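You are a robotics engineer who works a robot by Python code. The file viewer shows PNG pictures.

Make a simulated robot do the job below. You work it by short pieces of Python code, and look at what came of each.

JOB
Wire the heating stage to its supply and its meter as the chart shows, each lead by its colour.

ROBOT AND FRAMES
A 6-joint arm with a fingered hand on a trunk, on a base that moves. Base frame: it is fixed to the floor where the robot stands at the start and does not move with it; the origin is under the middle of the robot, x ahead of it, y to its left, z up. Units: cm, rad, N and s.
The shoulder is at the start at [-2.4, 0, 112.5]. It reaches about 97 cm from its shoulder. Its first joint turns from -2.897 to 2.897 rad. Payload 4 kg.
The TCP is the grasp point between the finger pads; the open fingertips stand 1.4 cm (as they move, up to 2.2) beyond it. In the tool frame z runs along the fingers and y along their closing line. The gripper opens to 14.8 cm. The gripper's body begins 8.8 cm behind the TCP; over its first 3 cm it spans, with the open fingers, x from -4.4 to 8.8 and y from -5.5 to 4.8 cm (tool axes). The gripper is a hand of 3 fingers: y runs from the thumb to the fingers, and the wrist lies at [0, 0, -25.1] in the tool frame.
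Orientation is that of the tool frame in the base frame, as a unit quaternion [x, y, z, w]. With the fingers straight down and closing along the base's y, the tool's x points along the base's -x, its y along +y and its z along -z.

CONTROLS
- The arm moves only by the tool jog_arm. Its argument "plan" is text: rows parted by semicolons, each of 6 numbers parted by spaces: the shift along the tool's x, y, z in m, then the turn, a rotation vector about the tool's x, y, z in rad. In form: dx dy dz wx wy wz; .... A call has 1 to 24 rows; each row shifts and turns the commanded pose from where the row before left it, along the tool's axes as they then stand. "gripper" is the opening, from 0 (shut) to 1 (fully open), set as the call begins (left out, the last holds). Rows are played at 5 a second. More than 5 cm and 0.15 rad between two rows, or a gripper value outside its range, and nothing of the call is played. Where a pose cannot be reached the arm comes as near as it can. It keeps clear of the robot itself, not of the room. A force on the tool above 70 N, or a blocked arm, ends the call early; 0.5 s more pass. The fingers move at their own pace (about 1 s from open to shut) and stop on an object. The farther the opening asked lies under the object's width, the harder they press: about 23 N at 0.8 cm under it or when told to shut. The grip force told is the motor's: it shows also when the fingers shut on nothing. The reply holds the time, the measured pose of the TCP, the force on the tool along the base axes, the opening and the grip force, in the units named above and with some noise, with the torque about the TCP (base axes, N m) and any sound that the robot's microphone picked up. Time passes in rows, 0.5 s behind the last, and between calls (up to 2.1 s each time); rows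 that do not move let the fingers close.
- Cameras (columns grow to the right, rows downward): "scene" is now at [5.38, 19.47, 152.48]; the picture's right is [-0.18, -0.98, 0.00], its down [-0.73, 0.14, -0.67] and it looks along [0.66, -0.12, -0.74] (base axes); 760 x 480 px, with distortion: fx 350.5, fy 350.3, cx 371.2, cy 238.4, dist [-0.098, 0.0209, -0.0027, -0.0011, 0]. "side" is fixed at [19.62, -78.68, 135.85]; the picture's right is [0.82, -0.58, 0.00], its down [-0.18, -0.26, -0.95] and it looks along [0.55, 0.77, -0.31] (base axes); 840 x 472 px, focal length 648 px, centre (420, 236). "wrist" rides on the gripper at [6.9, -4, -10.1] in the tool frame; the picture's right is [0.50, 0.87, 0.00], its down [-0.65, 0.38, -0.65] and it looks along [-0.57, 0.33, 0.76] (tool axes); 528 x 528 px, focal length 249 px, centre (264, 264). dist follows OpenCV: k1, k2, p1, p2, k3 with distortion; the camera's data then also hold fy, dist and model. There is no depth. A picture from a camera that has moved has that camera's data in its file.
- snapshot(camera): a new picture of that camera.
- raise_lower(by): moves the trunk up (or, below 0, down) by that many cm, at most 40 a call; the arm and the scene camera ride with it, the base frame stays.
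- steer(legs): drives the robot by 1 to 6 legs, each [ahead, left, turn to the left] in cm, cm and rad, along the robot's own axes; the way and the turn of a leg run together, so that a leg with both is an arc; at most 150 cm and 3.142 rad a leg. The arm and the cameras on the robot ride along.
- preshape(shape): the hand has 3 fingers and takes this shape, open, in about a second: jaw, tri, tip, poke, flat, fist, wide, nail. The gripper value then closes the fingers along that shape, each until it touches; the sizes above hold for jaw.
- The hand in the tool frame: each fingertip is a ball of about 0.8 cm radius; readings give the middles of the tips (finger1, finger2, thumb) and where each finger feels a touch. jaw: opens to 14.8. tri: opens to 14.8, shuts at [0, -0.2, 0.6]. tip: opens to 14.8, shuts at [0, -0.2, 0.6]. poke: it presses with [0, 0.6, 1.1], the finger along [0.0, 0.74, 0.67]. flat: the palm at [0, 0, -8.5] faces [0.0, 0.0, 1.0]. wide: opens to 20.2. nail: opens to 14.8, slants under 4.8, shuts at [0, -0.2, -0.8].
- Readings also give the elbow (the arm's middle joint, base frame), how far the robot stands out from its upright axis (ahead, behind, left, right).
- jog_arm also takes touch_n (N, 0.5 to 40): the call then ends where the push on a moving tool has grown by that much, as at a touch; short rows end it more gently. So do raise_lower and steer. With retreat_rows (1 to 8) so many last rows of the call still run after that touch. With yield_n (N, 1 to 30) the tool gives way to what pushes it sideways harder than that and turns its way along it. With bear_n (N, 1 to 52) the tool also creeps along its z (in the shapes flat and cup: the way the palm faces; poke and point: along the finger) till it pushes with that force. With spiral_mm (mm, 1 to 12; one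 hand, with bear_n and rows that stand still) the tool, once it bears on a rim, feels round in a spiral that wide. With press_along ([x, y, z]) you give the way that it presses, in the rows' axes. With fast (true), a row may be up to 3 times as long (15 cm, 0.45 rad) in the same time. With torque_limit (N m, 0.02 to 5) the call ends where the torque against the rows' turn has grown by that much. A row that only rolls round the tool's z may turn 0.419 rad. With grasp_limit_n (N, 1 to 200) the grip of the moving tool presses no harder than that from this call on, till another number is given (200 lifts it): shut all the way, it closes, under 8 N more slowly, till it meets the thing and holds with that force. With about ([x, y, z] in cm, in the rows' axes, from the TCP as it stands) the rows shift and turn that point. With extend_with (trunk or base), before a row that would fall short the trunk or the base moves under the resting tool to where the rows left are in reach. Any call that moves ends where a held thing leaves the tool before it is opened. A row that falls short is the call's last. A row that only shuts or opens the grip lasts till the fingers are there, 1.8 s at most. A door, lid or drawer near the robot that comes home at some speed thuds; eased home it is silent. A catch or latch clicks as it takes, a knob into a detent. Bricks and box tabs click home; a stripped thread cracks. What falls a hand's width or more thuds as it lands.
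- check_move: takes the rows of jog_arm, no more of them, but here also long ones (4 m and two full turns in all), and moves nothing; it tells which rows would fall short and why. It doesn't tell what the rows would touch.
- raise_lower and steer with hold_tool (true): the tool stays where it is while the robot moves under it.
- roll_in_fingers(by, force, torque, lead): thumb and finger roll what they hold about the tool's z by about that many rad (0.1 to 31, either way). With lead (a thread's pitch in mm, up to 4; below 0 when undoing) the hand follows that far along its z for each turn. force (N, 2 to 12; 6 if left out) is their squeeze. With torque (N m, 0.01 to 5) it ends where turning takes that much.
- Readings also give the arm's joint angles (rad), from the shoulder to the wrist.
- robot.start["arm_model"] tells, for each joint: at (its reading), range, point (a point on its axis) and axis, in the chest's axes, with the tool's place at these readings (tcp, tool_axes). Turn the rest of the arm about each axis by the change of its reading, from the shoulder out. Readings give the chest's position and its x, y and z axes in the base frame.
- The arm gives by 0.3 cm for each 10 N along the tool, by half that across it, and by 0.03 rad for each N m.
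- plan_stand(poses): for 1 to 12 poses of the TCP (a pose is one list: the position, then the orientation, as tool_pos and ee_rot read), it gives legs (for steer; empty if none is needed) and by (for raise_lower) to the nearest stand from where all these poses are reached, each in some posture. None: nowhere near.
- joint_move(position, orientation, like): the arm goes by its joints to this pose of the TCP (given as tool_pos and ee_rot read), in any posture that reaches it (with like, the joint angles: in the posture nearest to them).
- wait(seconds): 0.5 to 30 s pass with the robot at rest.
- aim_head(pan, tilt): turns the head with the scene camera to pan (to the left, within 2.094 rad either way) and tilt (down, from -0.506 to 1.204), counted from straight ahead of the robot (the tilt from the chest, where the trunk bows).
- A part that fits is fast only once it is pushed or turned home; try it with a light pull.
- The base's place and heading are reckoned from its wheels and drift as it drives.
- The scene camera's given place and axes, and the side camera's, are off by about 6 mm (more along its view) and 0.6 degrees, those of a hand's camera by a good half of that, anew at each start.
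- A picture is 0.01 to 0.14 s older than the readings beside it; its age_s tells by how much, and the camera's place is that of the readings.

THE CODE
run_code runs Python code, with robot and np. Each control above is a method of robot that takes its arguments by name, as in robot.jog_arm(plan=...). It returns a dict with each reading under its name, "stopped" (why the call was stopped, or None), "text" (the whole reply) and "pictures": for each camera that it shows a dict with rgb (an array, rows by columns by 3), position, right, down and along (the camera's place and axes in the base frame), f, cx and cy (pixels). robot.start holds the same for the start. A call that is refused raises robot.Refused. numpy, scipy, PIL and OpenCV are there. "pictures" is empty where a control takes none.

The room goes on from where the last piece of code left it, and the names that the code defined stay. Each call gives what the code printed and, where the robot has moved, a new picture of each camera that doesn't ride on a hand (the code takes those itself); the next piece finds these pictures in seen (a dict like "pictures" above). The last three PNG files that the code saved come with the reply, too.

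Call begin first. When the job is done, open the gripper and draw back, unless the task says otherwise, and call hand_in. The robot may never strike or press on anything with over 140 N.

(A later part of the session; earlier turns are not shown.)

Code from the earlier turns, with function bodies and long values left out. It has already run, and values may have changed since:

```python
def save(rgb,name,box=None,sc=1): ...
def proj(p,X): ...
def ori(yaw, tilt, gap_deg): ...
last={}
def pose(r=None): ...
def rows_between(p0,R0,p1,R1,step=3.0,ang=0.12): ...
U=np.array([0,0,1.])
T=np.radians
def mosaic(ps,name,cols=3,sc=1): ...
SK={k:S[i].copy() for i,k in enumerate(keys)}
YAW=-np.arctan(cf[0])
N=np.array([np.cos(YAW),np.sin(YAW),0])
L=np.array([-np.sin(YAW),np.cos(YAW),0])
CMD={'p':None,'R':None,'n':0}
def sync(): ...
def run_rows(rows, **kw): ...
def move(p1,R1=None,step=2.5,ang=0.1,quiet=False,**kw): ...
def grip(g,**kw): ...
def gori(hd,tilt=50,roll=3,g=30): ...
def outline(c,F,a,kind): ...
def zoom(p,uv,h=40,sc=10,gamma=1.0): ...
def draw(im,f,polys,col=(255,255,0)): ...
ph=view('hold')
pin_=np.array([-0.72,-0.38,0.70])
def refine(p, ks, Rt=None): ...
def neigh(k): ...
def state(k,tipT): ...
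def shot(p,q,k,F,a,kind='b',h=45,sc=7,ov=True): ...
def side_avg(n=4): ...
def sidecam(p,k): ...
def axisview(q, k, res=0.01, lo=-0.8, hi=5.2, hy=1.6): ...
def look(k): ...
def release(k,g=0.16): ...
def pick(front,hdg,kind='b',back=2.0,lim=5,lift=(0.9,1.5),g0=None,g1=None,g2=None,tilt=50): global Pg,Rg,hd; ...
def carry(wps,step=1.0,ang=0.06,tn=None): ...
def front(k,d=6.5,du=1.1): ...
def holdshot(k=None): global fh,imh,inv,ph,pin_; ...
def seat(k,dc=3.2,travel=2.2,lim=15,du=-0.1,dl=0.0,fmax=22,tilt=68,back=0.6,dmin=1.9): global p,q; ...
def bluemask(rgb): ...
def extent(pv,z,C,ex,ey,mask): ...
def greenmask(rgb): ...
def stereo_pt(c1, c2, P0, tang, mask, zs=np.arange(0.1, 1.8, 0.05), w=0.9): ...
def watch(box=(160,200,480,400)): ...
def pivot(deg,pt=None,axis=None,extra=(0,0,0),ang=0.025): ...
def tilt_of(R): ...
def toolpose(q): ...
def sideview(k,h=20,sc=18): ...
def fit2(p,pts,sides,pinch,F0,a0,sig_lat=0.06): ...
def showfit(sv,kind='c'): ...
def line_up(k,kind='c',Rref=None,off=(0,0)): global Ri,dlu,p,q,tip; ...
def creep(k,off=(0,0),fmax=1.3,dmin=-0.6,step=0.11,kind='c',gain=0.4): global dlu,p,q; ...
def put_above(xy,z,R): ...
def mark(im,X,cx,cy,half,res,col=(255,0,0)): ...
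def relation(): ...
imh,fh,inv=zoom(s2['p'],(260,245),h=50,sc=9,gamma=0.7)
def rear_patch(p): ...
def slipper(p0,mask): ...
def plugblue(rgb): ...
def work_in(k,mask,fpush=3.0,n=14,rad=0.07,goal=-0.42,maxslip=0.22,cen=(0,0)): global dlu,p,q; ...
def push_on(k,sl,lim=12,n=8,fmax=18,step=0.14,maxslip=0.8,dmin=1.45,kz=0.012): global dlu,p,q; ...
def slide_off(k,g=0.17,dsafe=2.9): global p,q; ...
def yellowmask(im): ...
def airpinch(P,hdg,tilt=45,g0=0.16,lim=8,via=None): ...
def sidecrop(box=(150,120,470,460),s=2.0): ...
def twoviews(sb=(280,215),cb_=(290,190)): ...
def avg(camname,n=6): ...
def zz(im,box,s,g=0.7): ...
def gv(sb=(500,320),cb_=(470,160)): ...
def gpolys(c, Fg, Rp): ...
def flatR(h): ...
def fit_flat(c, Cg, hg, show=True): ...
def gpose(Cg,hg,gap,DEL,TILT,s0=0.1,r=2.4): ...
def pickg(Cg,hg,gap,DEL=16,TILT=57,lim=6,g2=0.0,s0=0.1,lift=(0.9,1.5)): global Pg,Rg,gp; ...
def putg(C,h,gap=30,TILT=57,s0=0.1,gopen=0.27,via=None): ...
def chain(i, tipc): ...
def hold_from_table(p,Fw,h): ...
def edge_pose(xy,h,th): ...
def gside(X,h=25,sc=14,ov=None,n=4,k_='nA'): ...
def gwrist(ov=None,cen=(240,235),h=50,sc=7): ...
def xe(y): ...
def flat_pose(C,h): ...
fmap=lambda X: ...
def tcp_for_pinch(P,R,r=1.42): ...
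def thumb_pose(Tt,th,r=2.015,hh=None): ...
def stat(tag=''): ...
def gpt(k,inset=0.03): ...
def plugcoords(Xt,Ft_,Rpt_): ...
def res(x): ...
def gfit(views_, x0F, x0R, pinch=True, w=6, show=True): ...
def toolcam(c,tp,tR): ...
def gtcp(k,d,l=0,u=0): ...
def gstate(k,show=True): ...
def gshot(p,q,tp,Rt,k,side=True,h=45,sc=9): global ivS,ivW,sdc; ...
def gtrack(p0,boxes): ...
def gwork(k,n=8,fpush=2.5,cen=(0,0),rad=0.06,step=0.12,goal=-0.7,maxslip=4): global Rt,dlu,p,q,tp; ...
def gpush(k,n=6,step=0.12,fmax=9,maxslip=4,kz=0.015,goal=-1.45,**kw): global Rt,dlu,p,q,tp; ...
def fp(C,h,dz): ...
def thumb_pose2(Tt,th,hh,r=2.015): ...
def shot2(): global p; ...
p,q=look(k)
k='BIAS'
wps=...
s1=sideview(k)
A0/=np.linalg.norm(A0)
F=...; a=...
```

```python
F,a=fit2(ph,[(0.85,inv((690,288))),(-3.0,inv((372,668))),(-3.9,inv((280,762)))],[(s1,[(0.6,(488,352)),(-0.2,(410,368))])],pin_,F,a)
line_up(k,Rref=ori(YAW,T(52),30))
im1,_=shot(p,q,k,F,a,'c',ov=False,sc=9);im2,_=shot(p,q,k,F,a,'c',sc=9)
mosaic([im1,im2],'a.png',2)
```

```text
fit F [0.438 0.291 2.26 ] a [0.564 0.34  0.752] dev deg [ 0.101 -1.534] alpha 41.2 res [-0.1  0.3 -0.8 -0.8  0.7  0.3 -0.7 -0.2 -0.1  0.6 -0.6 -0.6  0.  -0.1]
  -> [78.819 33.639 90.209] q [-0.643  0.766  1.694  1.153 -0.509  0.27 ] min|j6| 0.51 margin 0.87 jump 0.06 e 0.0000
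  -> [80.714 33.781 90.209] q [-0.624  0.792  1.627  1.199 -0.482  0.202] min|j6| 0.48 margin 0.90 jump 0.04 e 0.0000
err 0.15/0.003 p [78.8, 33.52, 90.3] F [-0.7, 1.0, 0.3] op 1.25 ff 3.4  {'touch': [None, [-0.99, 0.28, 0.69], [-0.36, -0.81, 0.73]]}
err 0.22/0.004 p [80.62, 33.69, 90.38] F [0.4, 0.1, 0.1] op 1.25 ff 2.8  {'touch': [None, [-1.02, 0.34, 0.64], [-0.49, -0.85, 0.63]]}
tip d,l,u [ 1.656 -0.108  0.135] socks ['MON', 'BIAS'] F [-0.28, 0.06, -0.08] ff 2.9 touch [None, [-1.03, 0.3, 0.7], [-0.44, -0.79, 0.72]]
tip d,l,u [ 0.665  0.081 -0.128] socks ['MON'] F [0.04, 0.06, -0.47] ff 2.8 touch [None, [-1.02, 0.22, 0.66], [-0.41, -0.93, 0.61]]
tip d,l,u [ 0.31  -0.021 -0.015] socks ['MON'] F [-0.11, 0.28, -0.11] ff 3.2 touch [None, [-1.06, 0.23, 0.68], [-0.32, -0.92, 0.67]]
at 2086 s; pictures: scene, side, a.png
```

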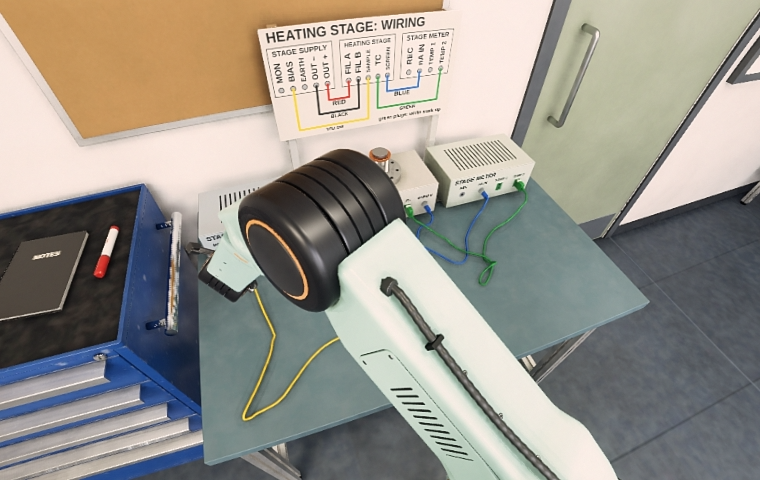

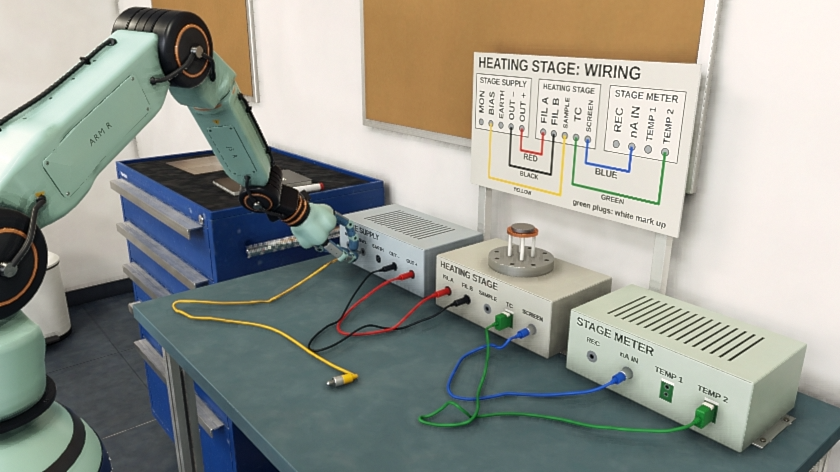

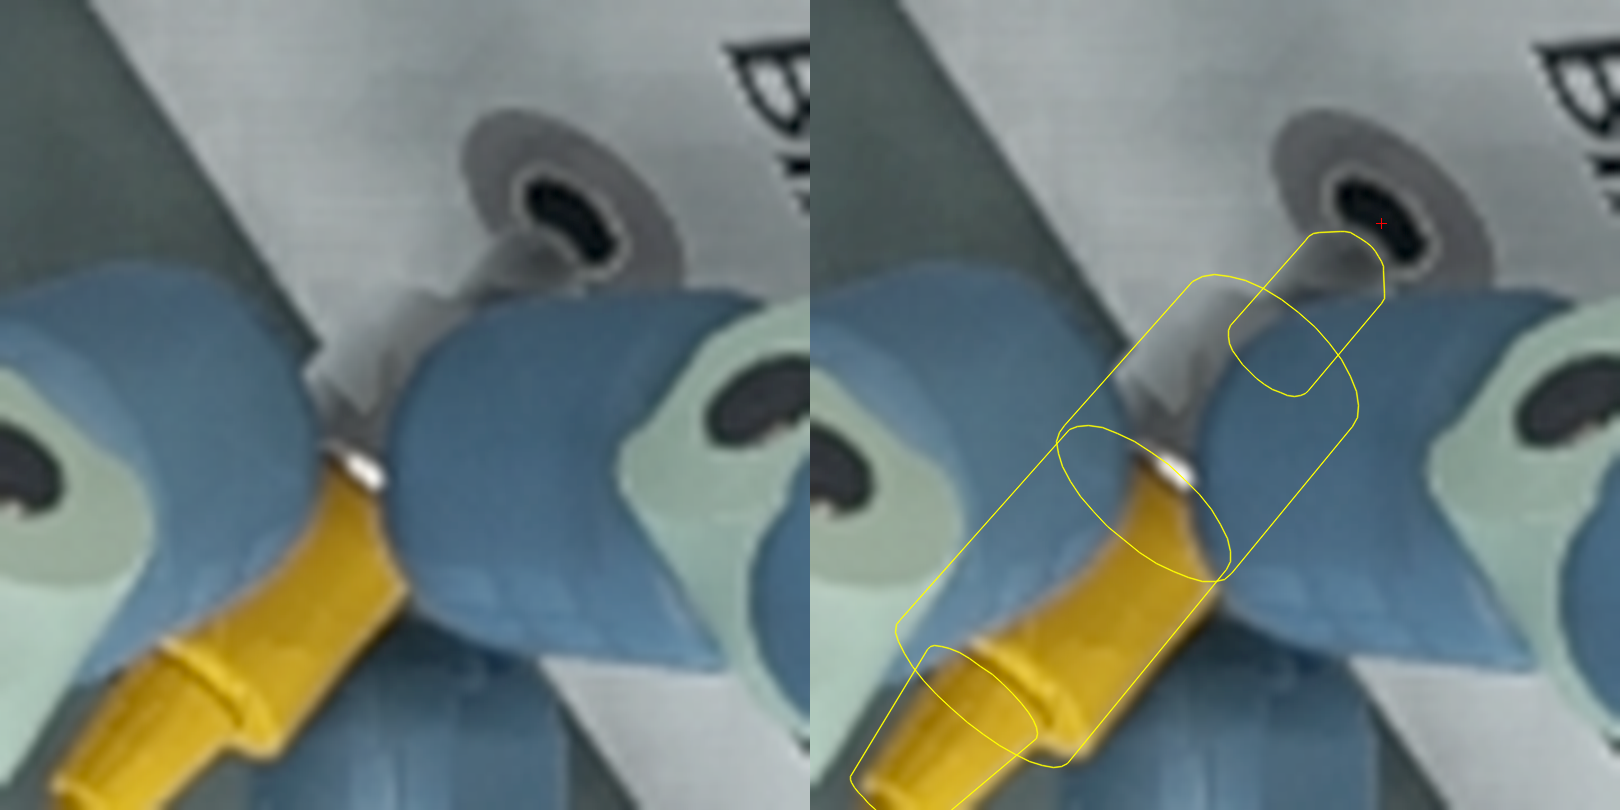

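```python
sl=slipper(p,yellowmask)
work_in(k,yellowmask,fpush=2.8,n=8)
```

```text
d,l,u [ 0.204 -0.062 -0.04 ] slip [0.04 0.02] depth 0.17 F [-0.3 -0.1 -0.2] ff 3.1 
  d,l,u [0.074 0.066 0.   ] slip [0.06 0.02] depth 0.01 F [-0.1  0.1  0. ] ff 2.7 
  d,l,u [-0.005  0.037 -0.001] slip [0.04 0.02] depth -0.04 F [-0.1  0.  -0.4] ff 2.6 
  d,l,u [-0.114 -0.004 -0.038] slip [-0.02 -0.  ] depth -0.09 F [-0.9 -0.3 -0.6] ff 3.7 
  d,l,u [-0.113 -0.003 -0.033] slip [-0.02 -0.  ] depth -0.09 F [-0.3 -0.4 -0.1] ff 2.9 
  d,l,u [-0.181  0.058 -0.016] slip [-0.07 -0.01] depth -0.11 F [-1.5 -0.3 -0.2] ff 3.3 
  d,l,u [-0.202  0.019  0.055] slip [-0.07 -0.12] depth -0.13 F [-2.   0.   0.1] ff 2.7 
  d,l,u [-0.275 -0.015  0.171] slip [-0.04 -0.04] depth -0.24 F [-1.5  0.1  0.2] ff 3.2
at 2094 s; pictures: scene, side, a.png
```

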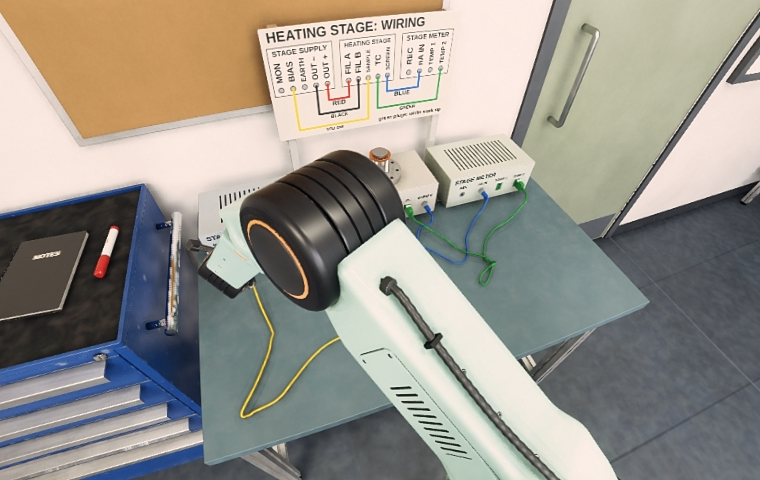

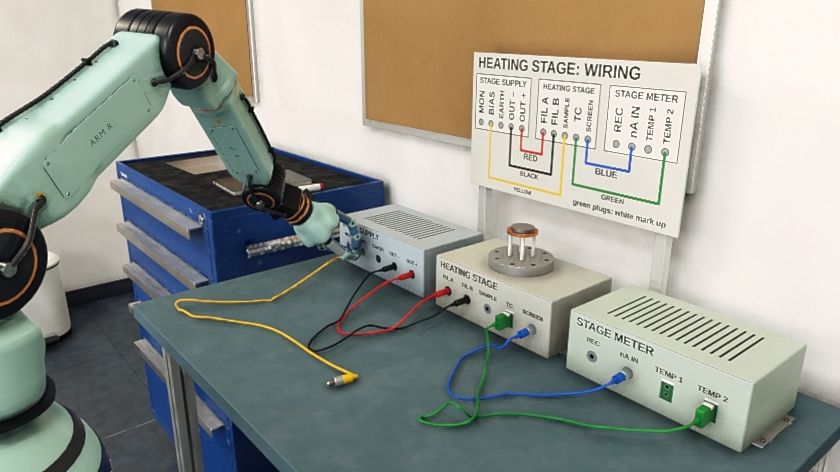

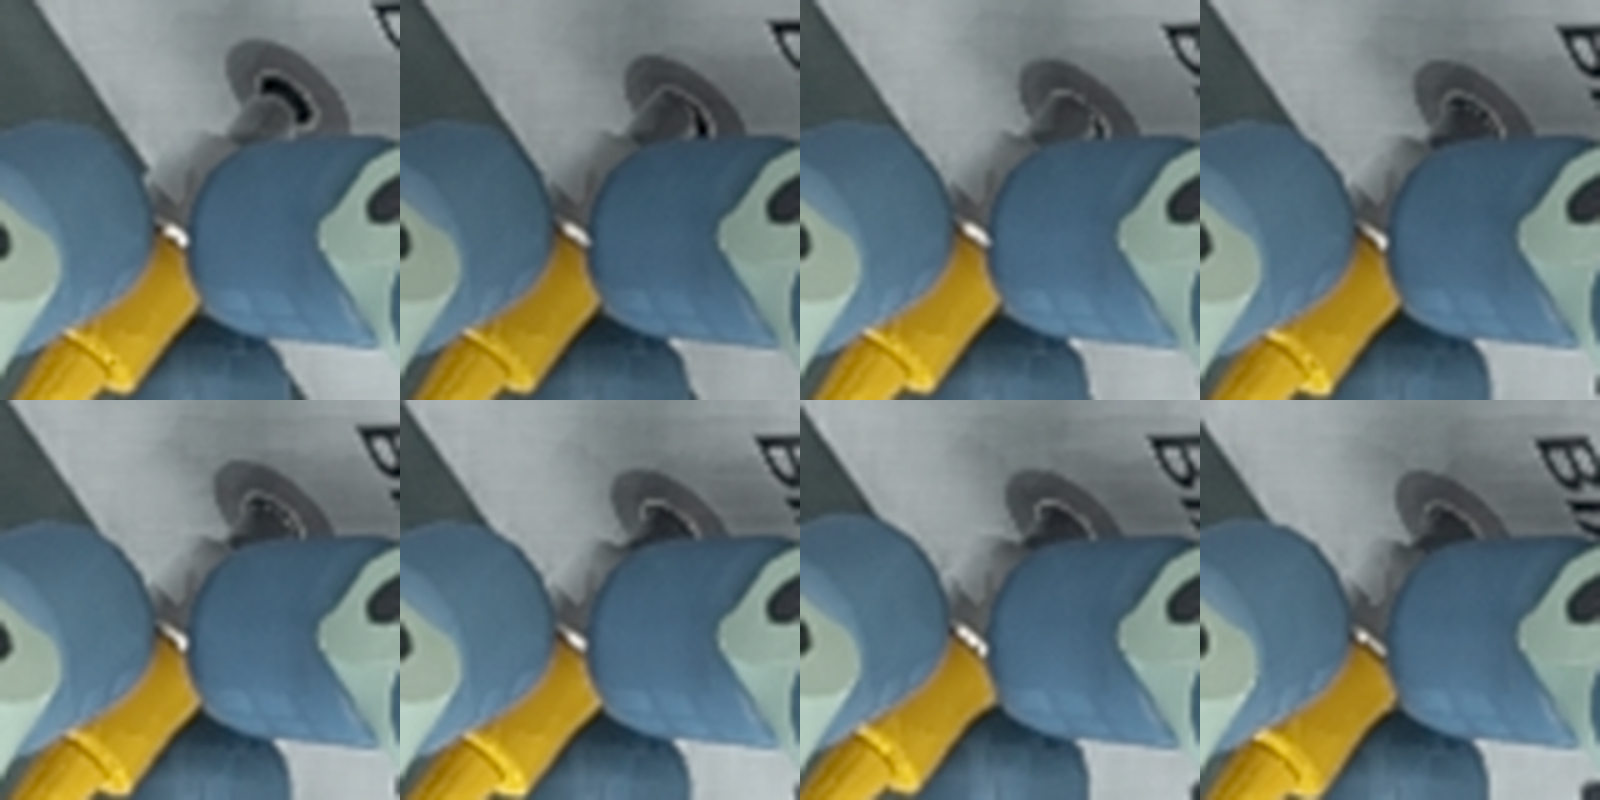

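```python
grip(0.001,grasp_limit_n=9)
sn=push_on(k,sl,lim=11,n=8,maxslip=0.45);print(sn)
```

```text
grip p [82.56, 33.89, 90.38] F [-1.5, 0.6, 0.4] op 1.12 ff 3.5  {'mean force': [-1.55, -0.23, 0.26], 'touch': [None, [-1.01, 0.04, 0.65], [-0.4, -0.95, 0.7]]}
   tips [[0.61, 0.43, 0.21], [-1.09, 0.68, 0.55], [0.03, -1.4, 0.63]]
  d,l,u [-0.35   0.051  0.103] TCP d 2.69 slip [-0.24 -0.07] F [-3.6 -0.  -0.8] ff 8.9  [None, [-0.84, 0.25, 0.67], [-0.42, -0.81, 0.71]]
  d,l,u [-0.501 -0.038  0.145] TCP d 2.54 slip [-0.33  0.01] F [-2.8  0.2  0.4] ff 11.1  [None, [-0.92, 0.19, 0.94], [-0.37, -0.68, 0.53]]
  d,l,u [-0.658 -0.037  0.128] TCP d 2.38 slip [-0.27  0.02] F [-4.5 -0.3 -0.6] ff 11.3  [None, [-0.87, 0.14, 0.99], [-0.33, -0.75, 0.58]]
  d,l,u [-0.712 -0.055  0.081] TCP d 2.33 slip [-0.28  0.01] F [-4.7 -0.8 -0.4] ff 10.9  [None, [-0.87, 0.18, 0.94], [-0.17, -0.71, 0.59]]
  d,l,u [-0.735 -0.066  0.111] TCP d 2.31 slip [-0.28  0.01] F [-5.1 -0.5  0.4] ff 11.3  [None, [-0.85, 0.23, 1.08], [-0.25, -0.68, 0.58]]
  d,l,u [-0.765 -0.064  0.134] TCP d 2.28 slip [0. 0.] F [-7.2 -1.4  1.3] ff 11.0  [None, [-0.98, 0.25, 1.06], [-0.18, -0.74, 0.62]]
  d,l,u [-0.89  -0.095  0.145] TCP d 2.15 slip [ 0.08 -0.01] F [-8.1 -2.   0. ] ff 9.8  [None, [-1.02, 0.08, 1.14], [-0.25, -0.61, 0.59]]
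  d,l,u [-1.036 -0.097  0.235] TCP d 2.00 slip [ 0.09 -0.07] F [-8.5 -0.7  2.2] ff 4.6  [None, [-1.23, -0.01, 1.21], [-0.28, -0.79, 0.91]]
False
at 2099 s; pictures: scene, side, a.png
```

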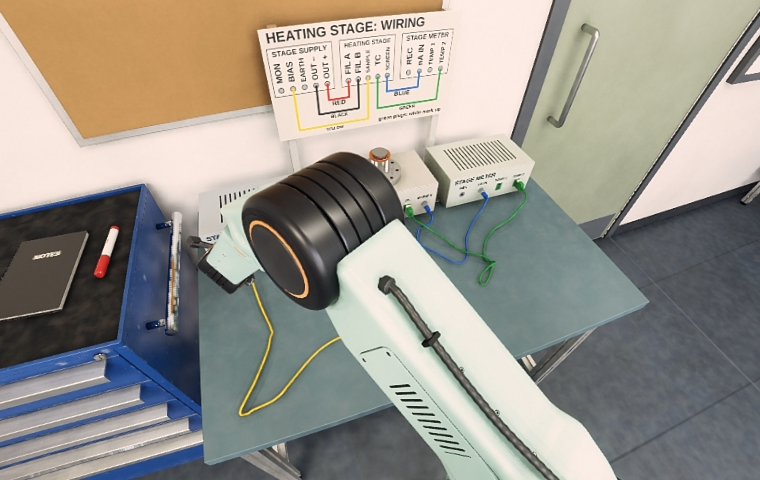

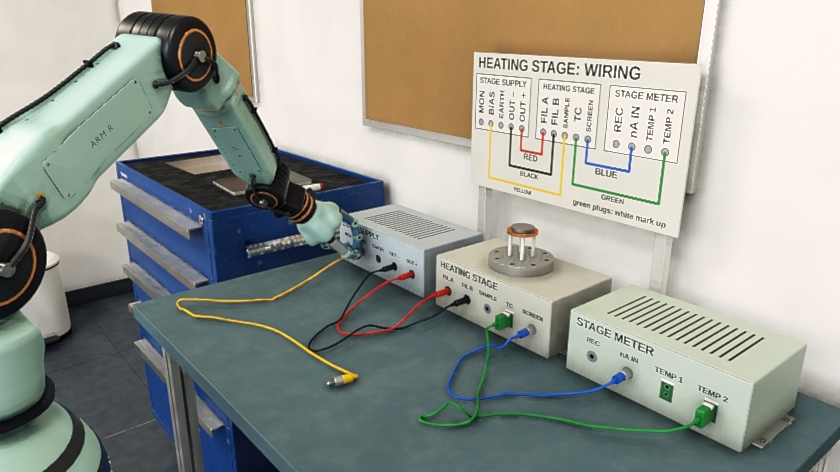

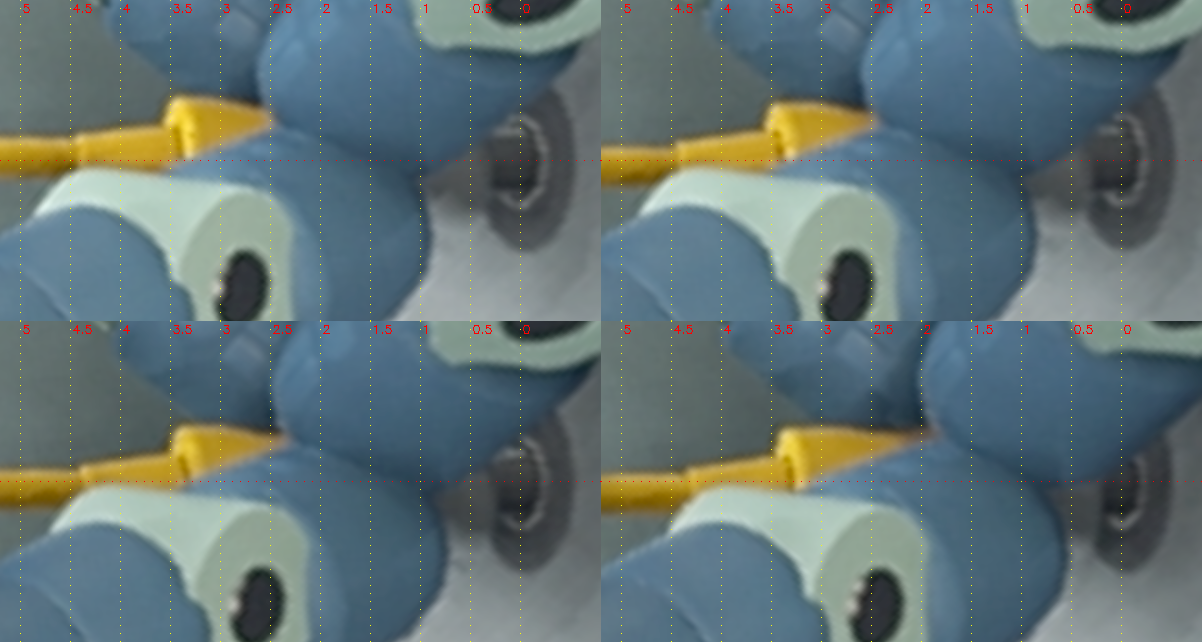

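```python
move(CMD['p']-N*0.27,step=0.14,quiet=True);print(last['force'])
run_rows([[0]*6]*3,gripper=0.125,grasp_limit_n=200);sync()
p,q=look(k);a1=axisview(q,k)
move(CMD['p']-N*1.0,step=0.3,quiet=True)
p,q=look(k);a2=axisview(q,k)
mosaic([a1,a2],'a.png',2)
```

```text
[-4.3, -0.3, 0.8]
TCP d,l,u [ 2.229 -0.024  1.319] F [-4.788  0.067 -1.93 ] ff 0.0 tips [[1.42, 0.85, 0.6], [-1.57, 0.87, 0.64], [-0.03, -1.86, 0.64]] [[3.24, 1.87, -0.23], None, None]
TCP d,l,u [ 2.956 -0.043  1.214] F [-0.137  0.441  0.27 ] ff 0.1 tips [[1.49, 0.82, 0.54], [-1.57, 0.87, 0.64], [-0.03, -1.86, 0.64]] None
at 2104 s; pictures: scene, side, a.png
```

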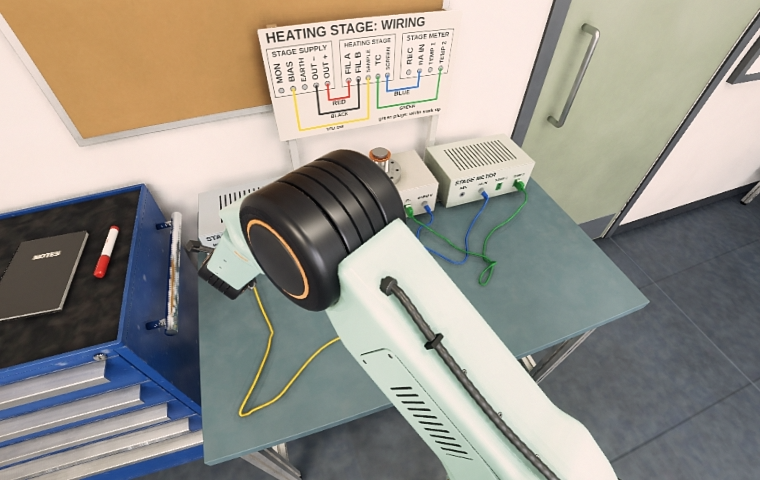

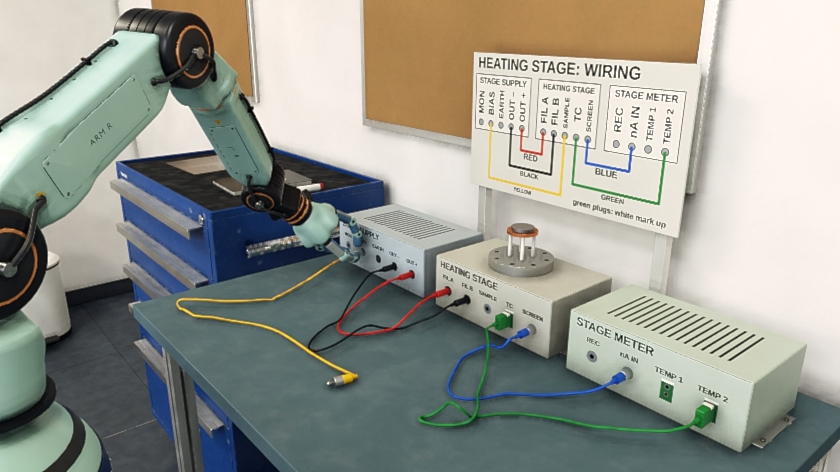

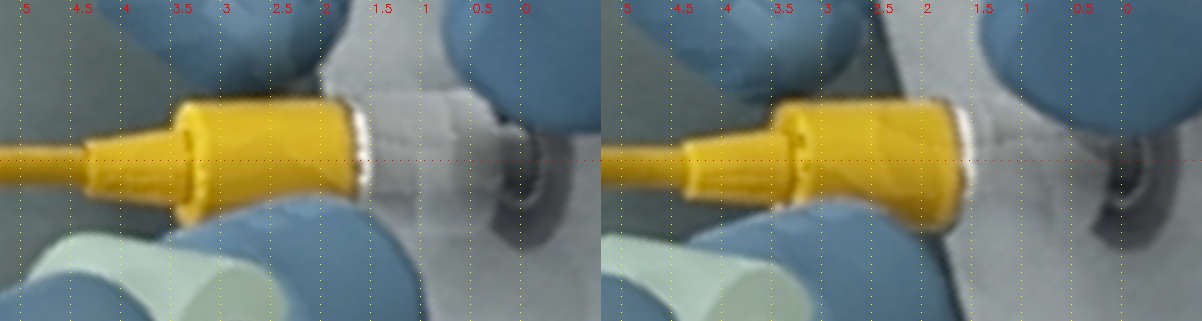

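```python
move(CMD['p']-N*0.6,step=0.3,quiet=True)
grip(0.2,grasp_limit_n=200)
seat(k,dc=3.8,travel=2.1,lim=15,du=-0.05,back=0.5)
```

```text
grip p [81.86, 33.88, 90.31] F [1.2, -0.7, 0.0] op 3.02 ff 0.1  {'mean force': [-0.07, -0.12, -0.24]}
   tips [[1.97, 1.16, 0.62], [-2.0, 1.14, 0.61], [-0.06, -2.29, 0.61]]
  -> [81.05  33.799 89.271] q [-0.655  0.916  1.706  0.746 -0.906  0.682] min|j6| 0.53 margin 0.86 jump 0.15 e 0.0000
['MON', 'EARTH'] [ 0.196 -0.099  0.087] [0.22, -0.15, 0.11]
grip p [81.05, 33.65, 89.42] F [-0.4, 0.0, 2.2] op 0.35 ff 14.5  {'mean force': [-0.27, -0.08, 0.6], 'touch': [[0.37, 0.31, 1.2], [-0.49, 0.04, 0.6], [-0.15, -0.48, 0.56]]}
   tips [[0.63, 0.44, 0.59], [-0.77, 0.49, 0.57], [0.02, -0.91, 0.54]]
TCP d,l,u [ 4.275 -0.063  0.34 ] F [-0.541 -0.391  2.65 ] ff 15.3 tips [[0.63, 0.44, 0.59], [-0.77, 0.49, 0.57], [0.02, -0.91, 0.54]] [[0.45, 0.31, 1.18], [-0.49, 0.03, 0.54], [-0.24, -0.48, 0.57]]
  push 0.3 F [-6.0, -0.5, 5.1] d 4.29 None None
  push 0.6 F [-9.2, -1.1, 3.9] d 4.20 None None
  push 0.9 F [-16.2, -1.7, 4.4] d 4.12 None None
  push 1.2 F [-20.9, -3.6, 6.5] d 4.10 None None
  push 1.5 F [-23.4, -5.1, 7.4] d 4.08 None None
TCP d,l,u [4.006 0.022 0.432] F [-24.279  -3.097   7.47 ] ff 14.8 tips [[0.39, 0.19, 0.48], [-1.03, 0.32, 0.5], [-0.04, -0.9, 0.5]] [[0.19, 0.1, 1.17], [-0.72, 0.11, 0.91], [-0.34, -0.65, 0.73]]
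at 2114 s; pictures: scene, side, a.png
```

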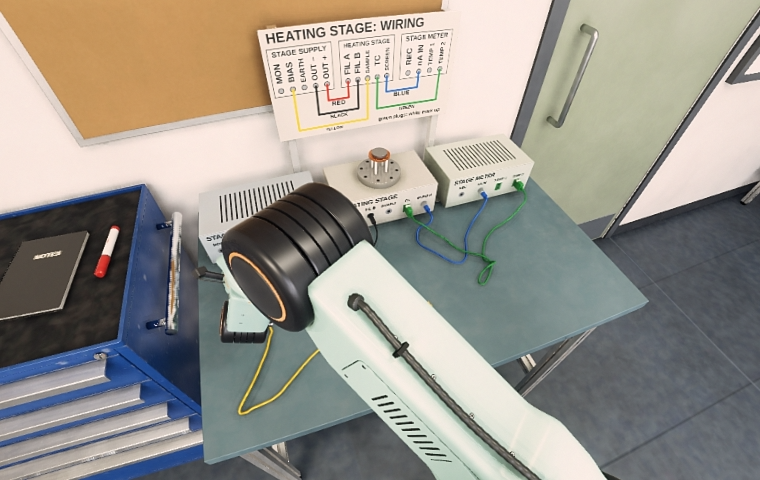

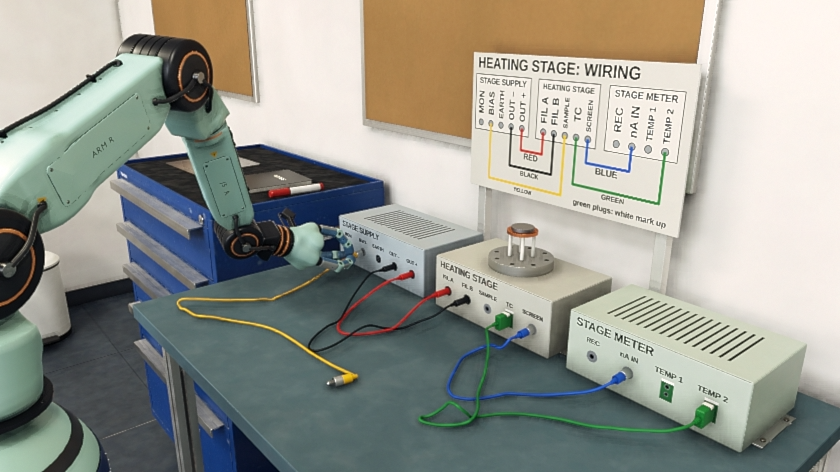

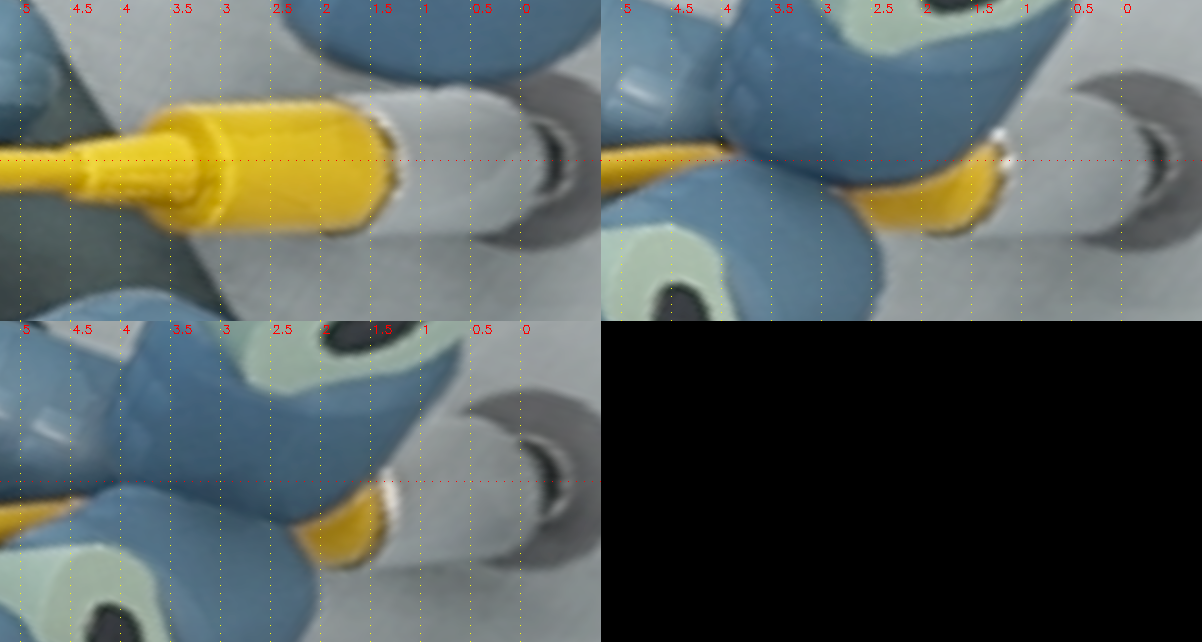

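```python
move(CMD['p']-N*0.9+U*0.12,step=0.2,quiet=True)
ims=[]
p,q=look(k);ims.append(axisview(q,k))
for i in range(3):
    f_=np.array(last['mean force']);e=(f_-N*(f_@N))*0.03
    move(CMD['p']+np.clip(e,-0.12,0.12),quiet=True)
    p,q=look(k);ims.append(axisview(q,k))
mosaic(ims,'a.png',2)
sd=sidecam(side_avg(6),k);im,f2,_=zoom(sd,proj(sd,SK[k]-N*2),20,18,0.8);draw(im,f2,outline(sd,SK[k]-N*0.42,N,'c'));save(im,'b.png')
```

```text
TCP d,l,u [4.071 0.033 0.421] F [-7.017 -0.638  4.12 ] ff 15.2 tips [[0.39, 0.19, 0.48], [-0.95, 0.38, 0.6], [-0.04, -0.9, 0.5]] [[0.22, 0.15, 0.98], [-0.74, 0.02, 0.82], [-0.32, -0.65, 0.63]]
TCP d,l,u [4.094 0.045 0.456] F [-5.481 -1.144  3.68 ] ff 15.1 tips [[0.39, 0.19, 0.48], [-0.95, 0.38, 0.6], [-0.04, -0.9, 0.5]] [[0.14, -0.01, 1.04], [-0.77, 0.05, 0.91], [-0.27, -0.54, 0.65]]
TCP d,l,u [ 4.03  -0.02   0.463] F [-6.061 -0.058  2.61 ] ff 14.9 tips [[0.39, 0.19, 0.48], [-0.96, 0.21, 0.63], [-0.04, -0.9, 0.5]] [[0.15, -0.03, 0.84], [-0.77, -0.03, 0.95], [-0.22, -0.55, 0.6]]
TCP d,l,u [ 4.037 -0.066  0.506] F [-6.267  0.539  1.73 ] ff 15.2 tips [[0.39, 0.19, 0.48], [-0.96, 0.21, 0.63], [-0.04, -0.9, 0.5]] [[0.14, -0.04, 0.94], [-0.79, -0.08, 0.83], [-0.15, -0.49, 0.68]]
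at 2119 s; pictures: scene, side, a.png, b.png
```

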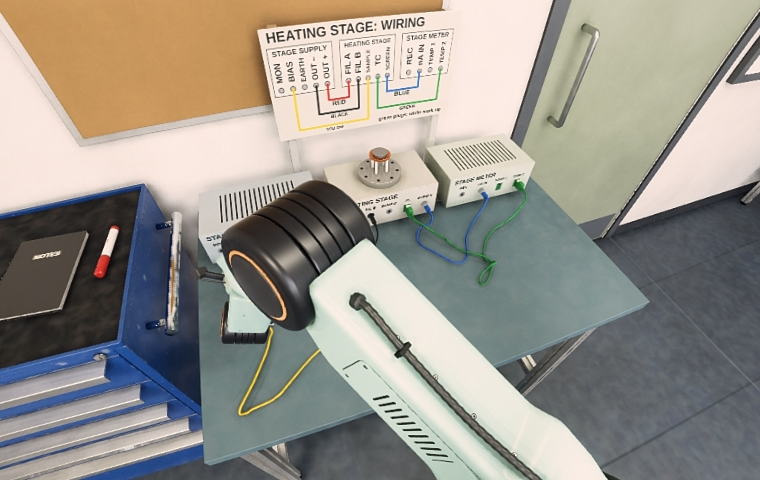

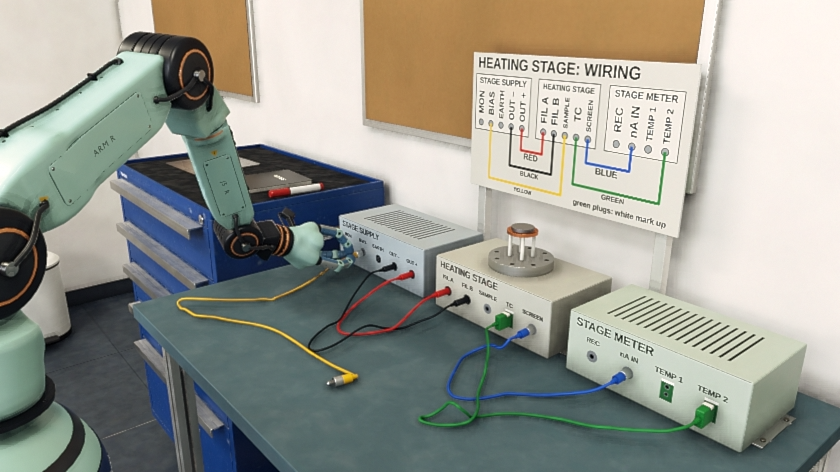

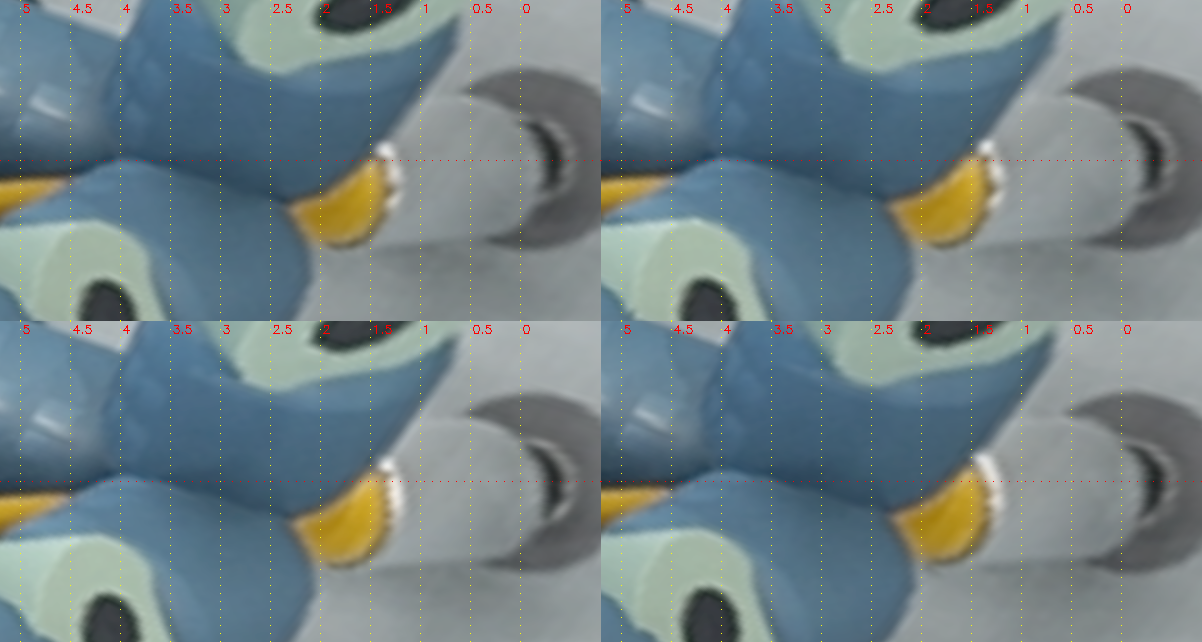

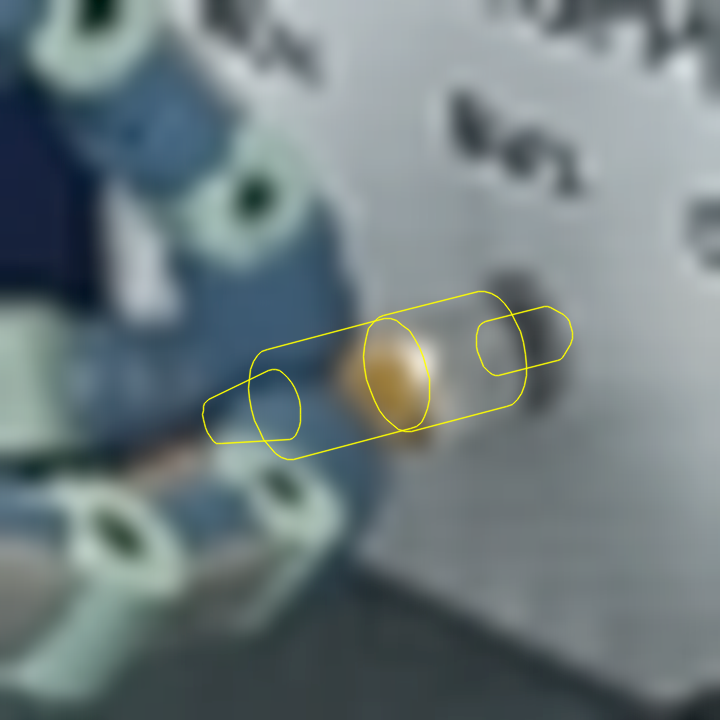

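```python
ims=[]
move(CMD['p']-N*0.12,quiet=True)
for i in range(4):
    f_=np.array(last['mean force'] if last.get('mean force') else last['force'])
    move(CMD['p']+U*0.09+L*np.clip(f_@L*0.03,-0.05,0.05),quiet=True)
    p,q=look(k);ims.append(axisview(q,k))
    if last['mean force'][2]<-0.8: break
mosaic(ims,'a.png',2)
sd=sidecam(side_avg(6),k);im,f2,_=zoom(sd,proj(sd,SK[k]-N*2),20,18,0.8);draw(im,f2,outline(sd,SK[k]-N*0.42,N,'c'));save(im,'b.png')
```

```text
TCP d,l,u [ 4.082 -0.038  0.554] F [-5.028 -0.587  1.44 ] ff 14.6 tips [[0.31, 0.11, 0.48], [-0.96, 0.21, 0.63], [-0.04, -0.9, 0.5]] [[0.1, 0.03, 0.91], [-0.76, 0.0, 0.89], [-0.23, -0.45, 0.55]]
TCP d,l,u [ 4.084 -0.08   0.632] F [-4.151  0.01   0.49 ] ff 15.1 tips [[0.31, 0.11, 0.48], [-0.96, 0.21, 0.63], [-0.04, -0.9, 0.5]] [None, [-0.87, 0.0, 0.9], [-0.22, -0.47, 0.6]]
TCP d,l,u [ 4.103 -0.068  0.799] F [-5.005 -0.819 -0.23 ] ff 15.1 tips [[0.28, 0.16, 0.31], [-0.96, 0.21, 0.63], [-0.04, -0.9, 0.5]] [None, [-0.74, -0.04, 1.04], [-0.17, -0.52, 0.62]]
TCP d,l,u [ 4.102 -0.069  0.8  ] F [-4.75  -0.758  0.14 ] ff 15.4 tips [[0.28, 0.16, 0.31], [-0.96, 0.21, 0.63], [-0.04, -0.9, 0.5]] [None, [-0.81, 0.05, 1.06], [-0.23, -0.45, 0.64]]
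at 2123 s; pictures: scene, side, a.png, b.png
```

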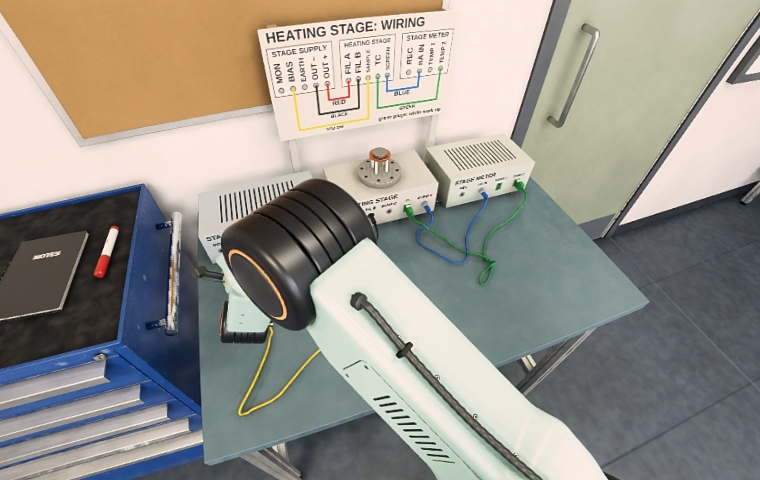

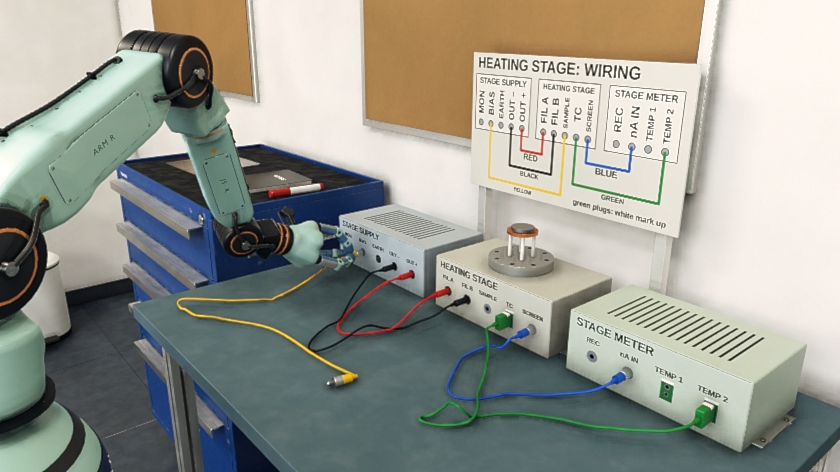

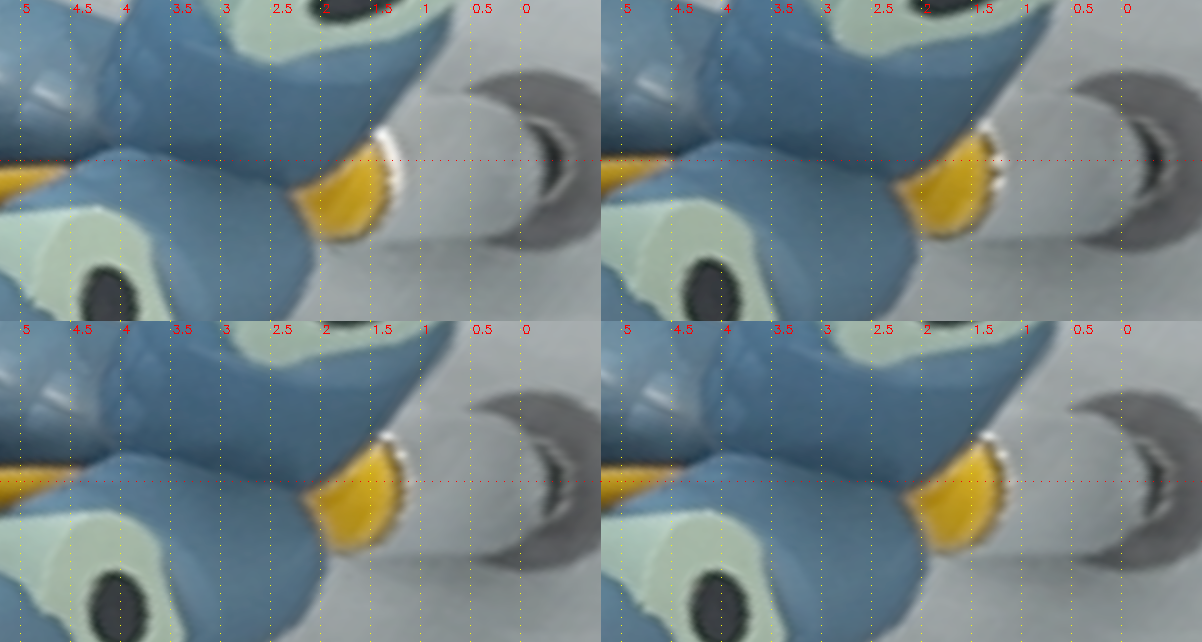

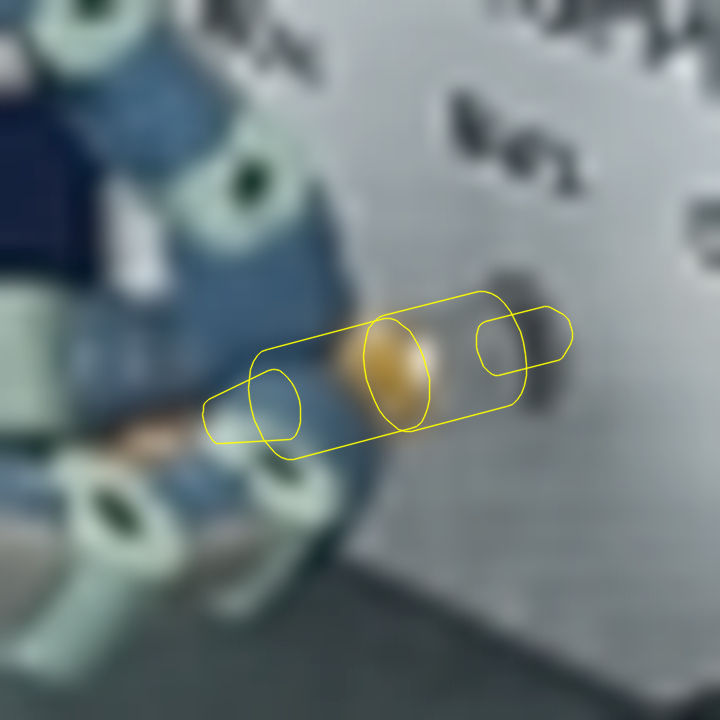

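```python
def cpush(k,n=10,step=0.15,fmax=21,kz=0.015,dmin=3.2):
    global p,q
    ims=[];f_=np.array(last['force']);snapd=False
    for i in range(n):
        e=np.clip((f_-N*(f_@N))*kz,-0.05,0.05)
        r=run_rows(rows_between(CMD['p'],CMD['R'],CMD['p']+N*step+e,CMD['R'],0.3));hd_=r.get('heard')
        p=robot.snapshot(camera='wrist')['pictures']['wrist'];p['tool']=pose();q,tp,Rt,used=refine(p,neigh(k));e_=tp-SK[k]
        f_=np.array(r['force']);print('TCP',np.array([-e_@N,e_@L,e_[2]]).round(2),'F',np.array([f_@N,f_@L,f_[2]]).round(1),'ff',r['finger_force'],hd_ or '',r.get('touch'))
        ims.append(axisview(q,k))
        if hd_: snapd=True;break
        if f_@N<-fmax or -e_@N<dmin or not r.get('touch'): break
    mosaic(ims[-4:],'a.png',2);return snapd
sn=cpush(k);print(sn)
```

```text
TCP [ 4.08 -0.07  0.82] F [-7.  -0.9  0. ] ff 14.9  [None, [-0.82, -0.1, 1.01], [-0.13, -0.47, 0.56]]
TCP [ 4.05 -0.12  0.83] F [-10.6  -1.3   0.3] ff 14.9  [None, [-0.83, -0.01, 1.02], [-0.24, -0.47, 0.63]]
TCP [ 3.98 -0.12  0.84] F [-12.3  -1.4   1. ] ff 15.3  [None, [-0.85, 0.05, 1.0], [-0.19, -0.47, 0.63]]
TCP [ 3.72 -0.14  0.81] F [-10.1   0.1   1.3] ff 15.4 snap [None, [-0.8, 0.0, 0.91], [-0.22, -0.52, 0.57]]
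True
at 2124 s; pictures: scene, side, a.png
```

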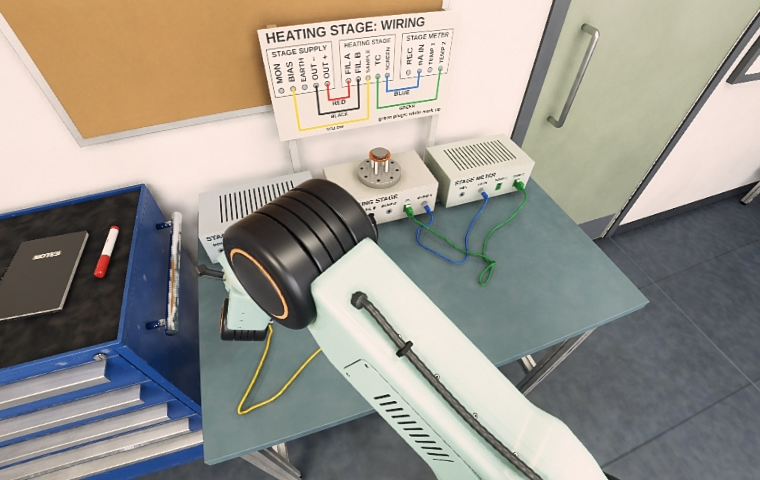

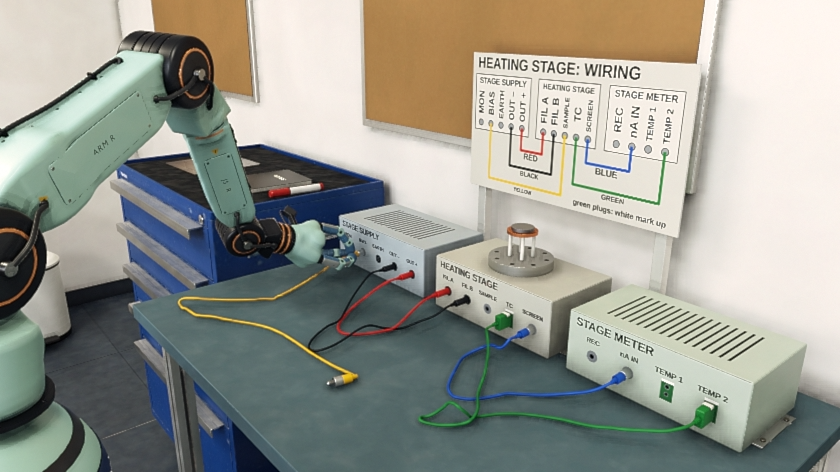

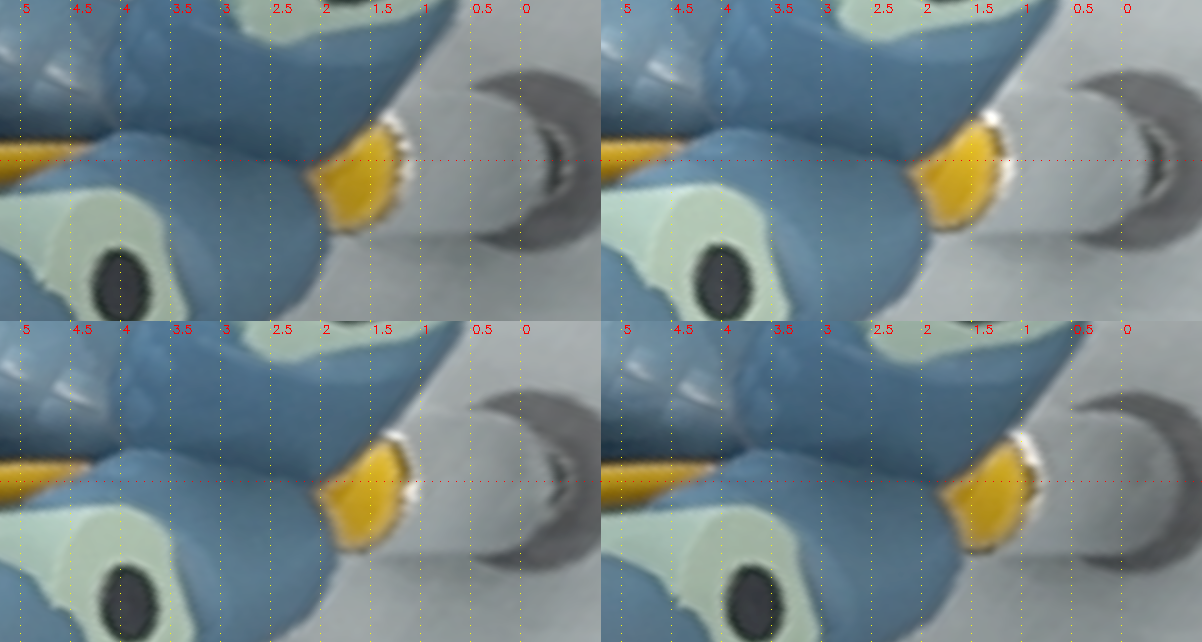

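```python
cpush(k,n=1,step=0.13)
p,q=release(k,0.19);save(axisview(q,k),'a.png',None,1.5)
im,f_,iv=zoom(p,proj(q,SK[k]-N*1.5),90,4,0.8);save(im,'b.png')
```

```text
TCP [ 3.63 -0.11  0.84] F [-11.6  -0.2   1.9] ff 15.3  [None, [-0.81, -0.03, 0.98], [-0.2, -0.53, 0.6]]
grip p [81.7, 33.75, 89.95] F [0.3, 0.3, -0.9] op 2.75 ff 0.2  {'mean force': [-0.09, 0.11, 0.09]}
   tips [[1.86, 1.07, 0.65], [-1.9, 1.17, 0.65], [-0.04, -2.17, 0.61]]
err 0.16/0.005 p [79.04, 33.43, 93.67] F [0.5, 0.4, 0.5] op 5.09 ff 0.0  
TCP d,l,u [ 6.369 -0.176  4.6  ] F [-0.217  0.046 -0.09 ] ff 0.2 tips [[2.81, 1.62, 0.59], [-2.99, 1.7, 0.59], [-0.03, -3.44, 0.67]] None
at 2131 s; pictures: scene, side, a.png, b.png
```

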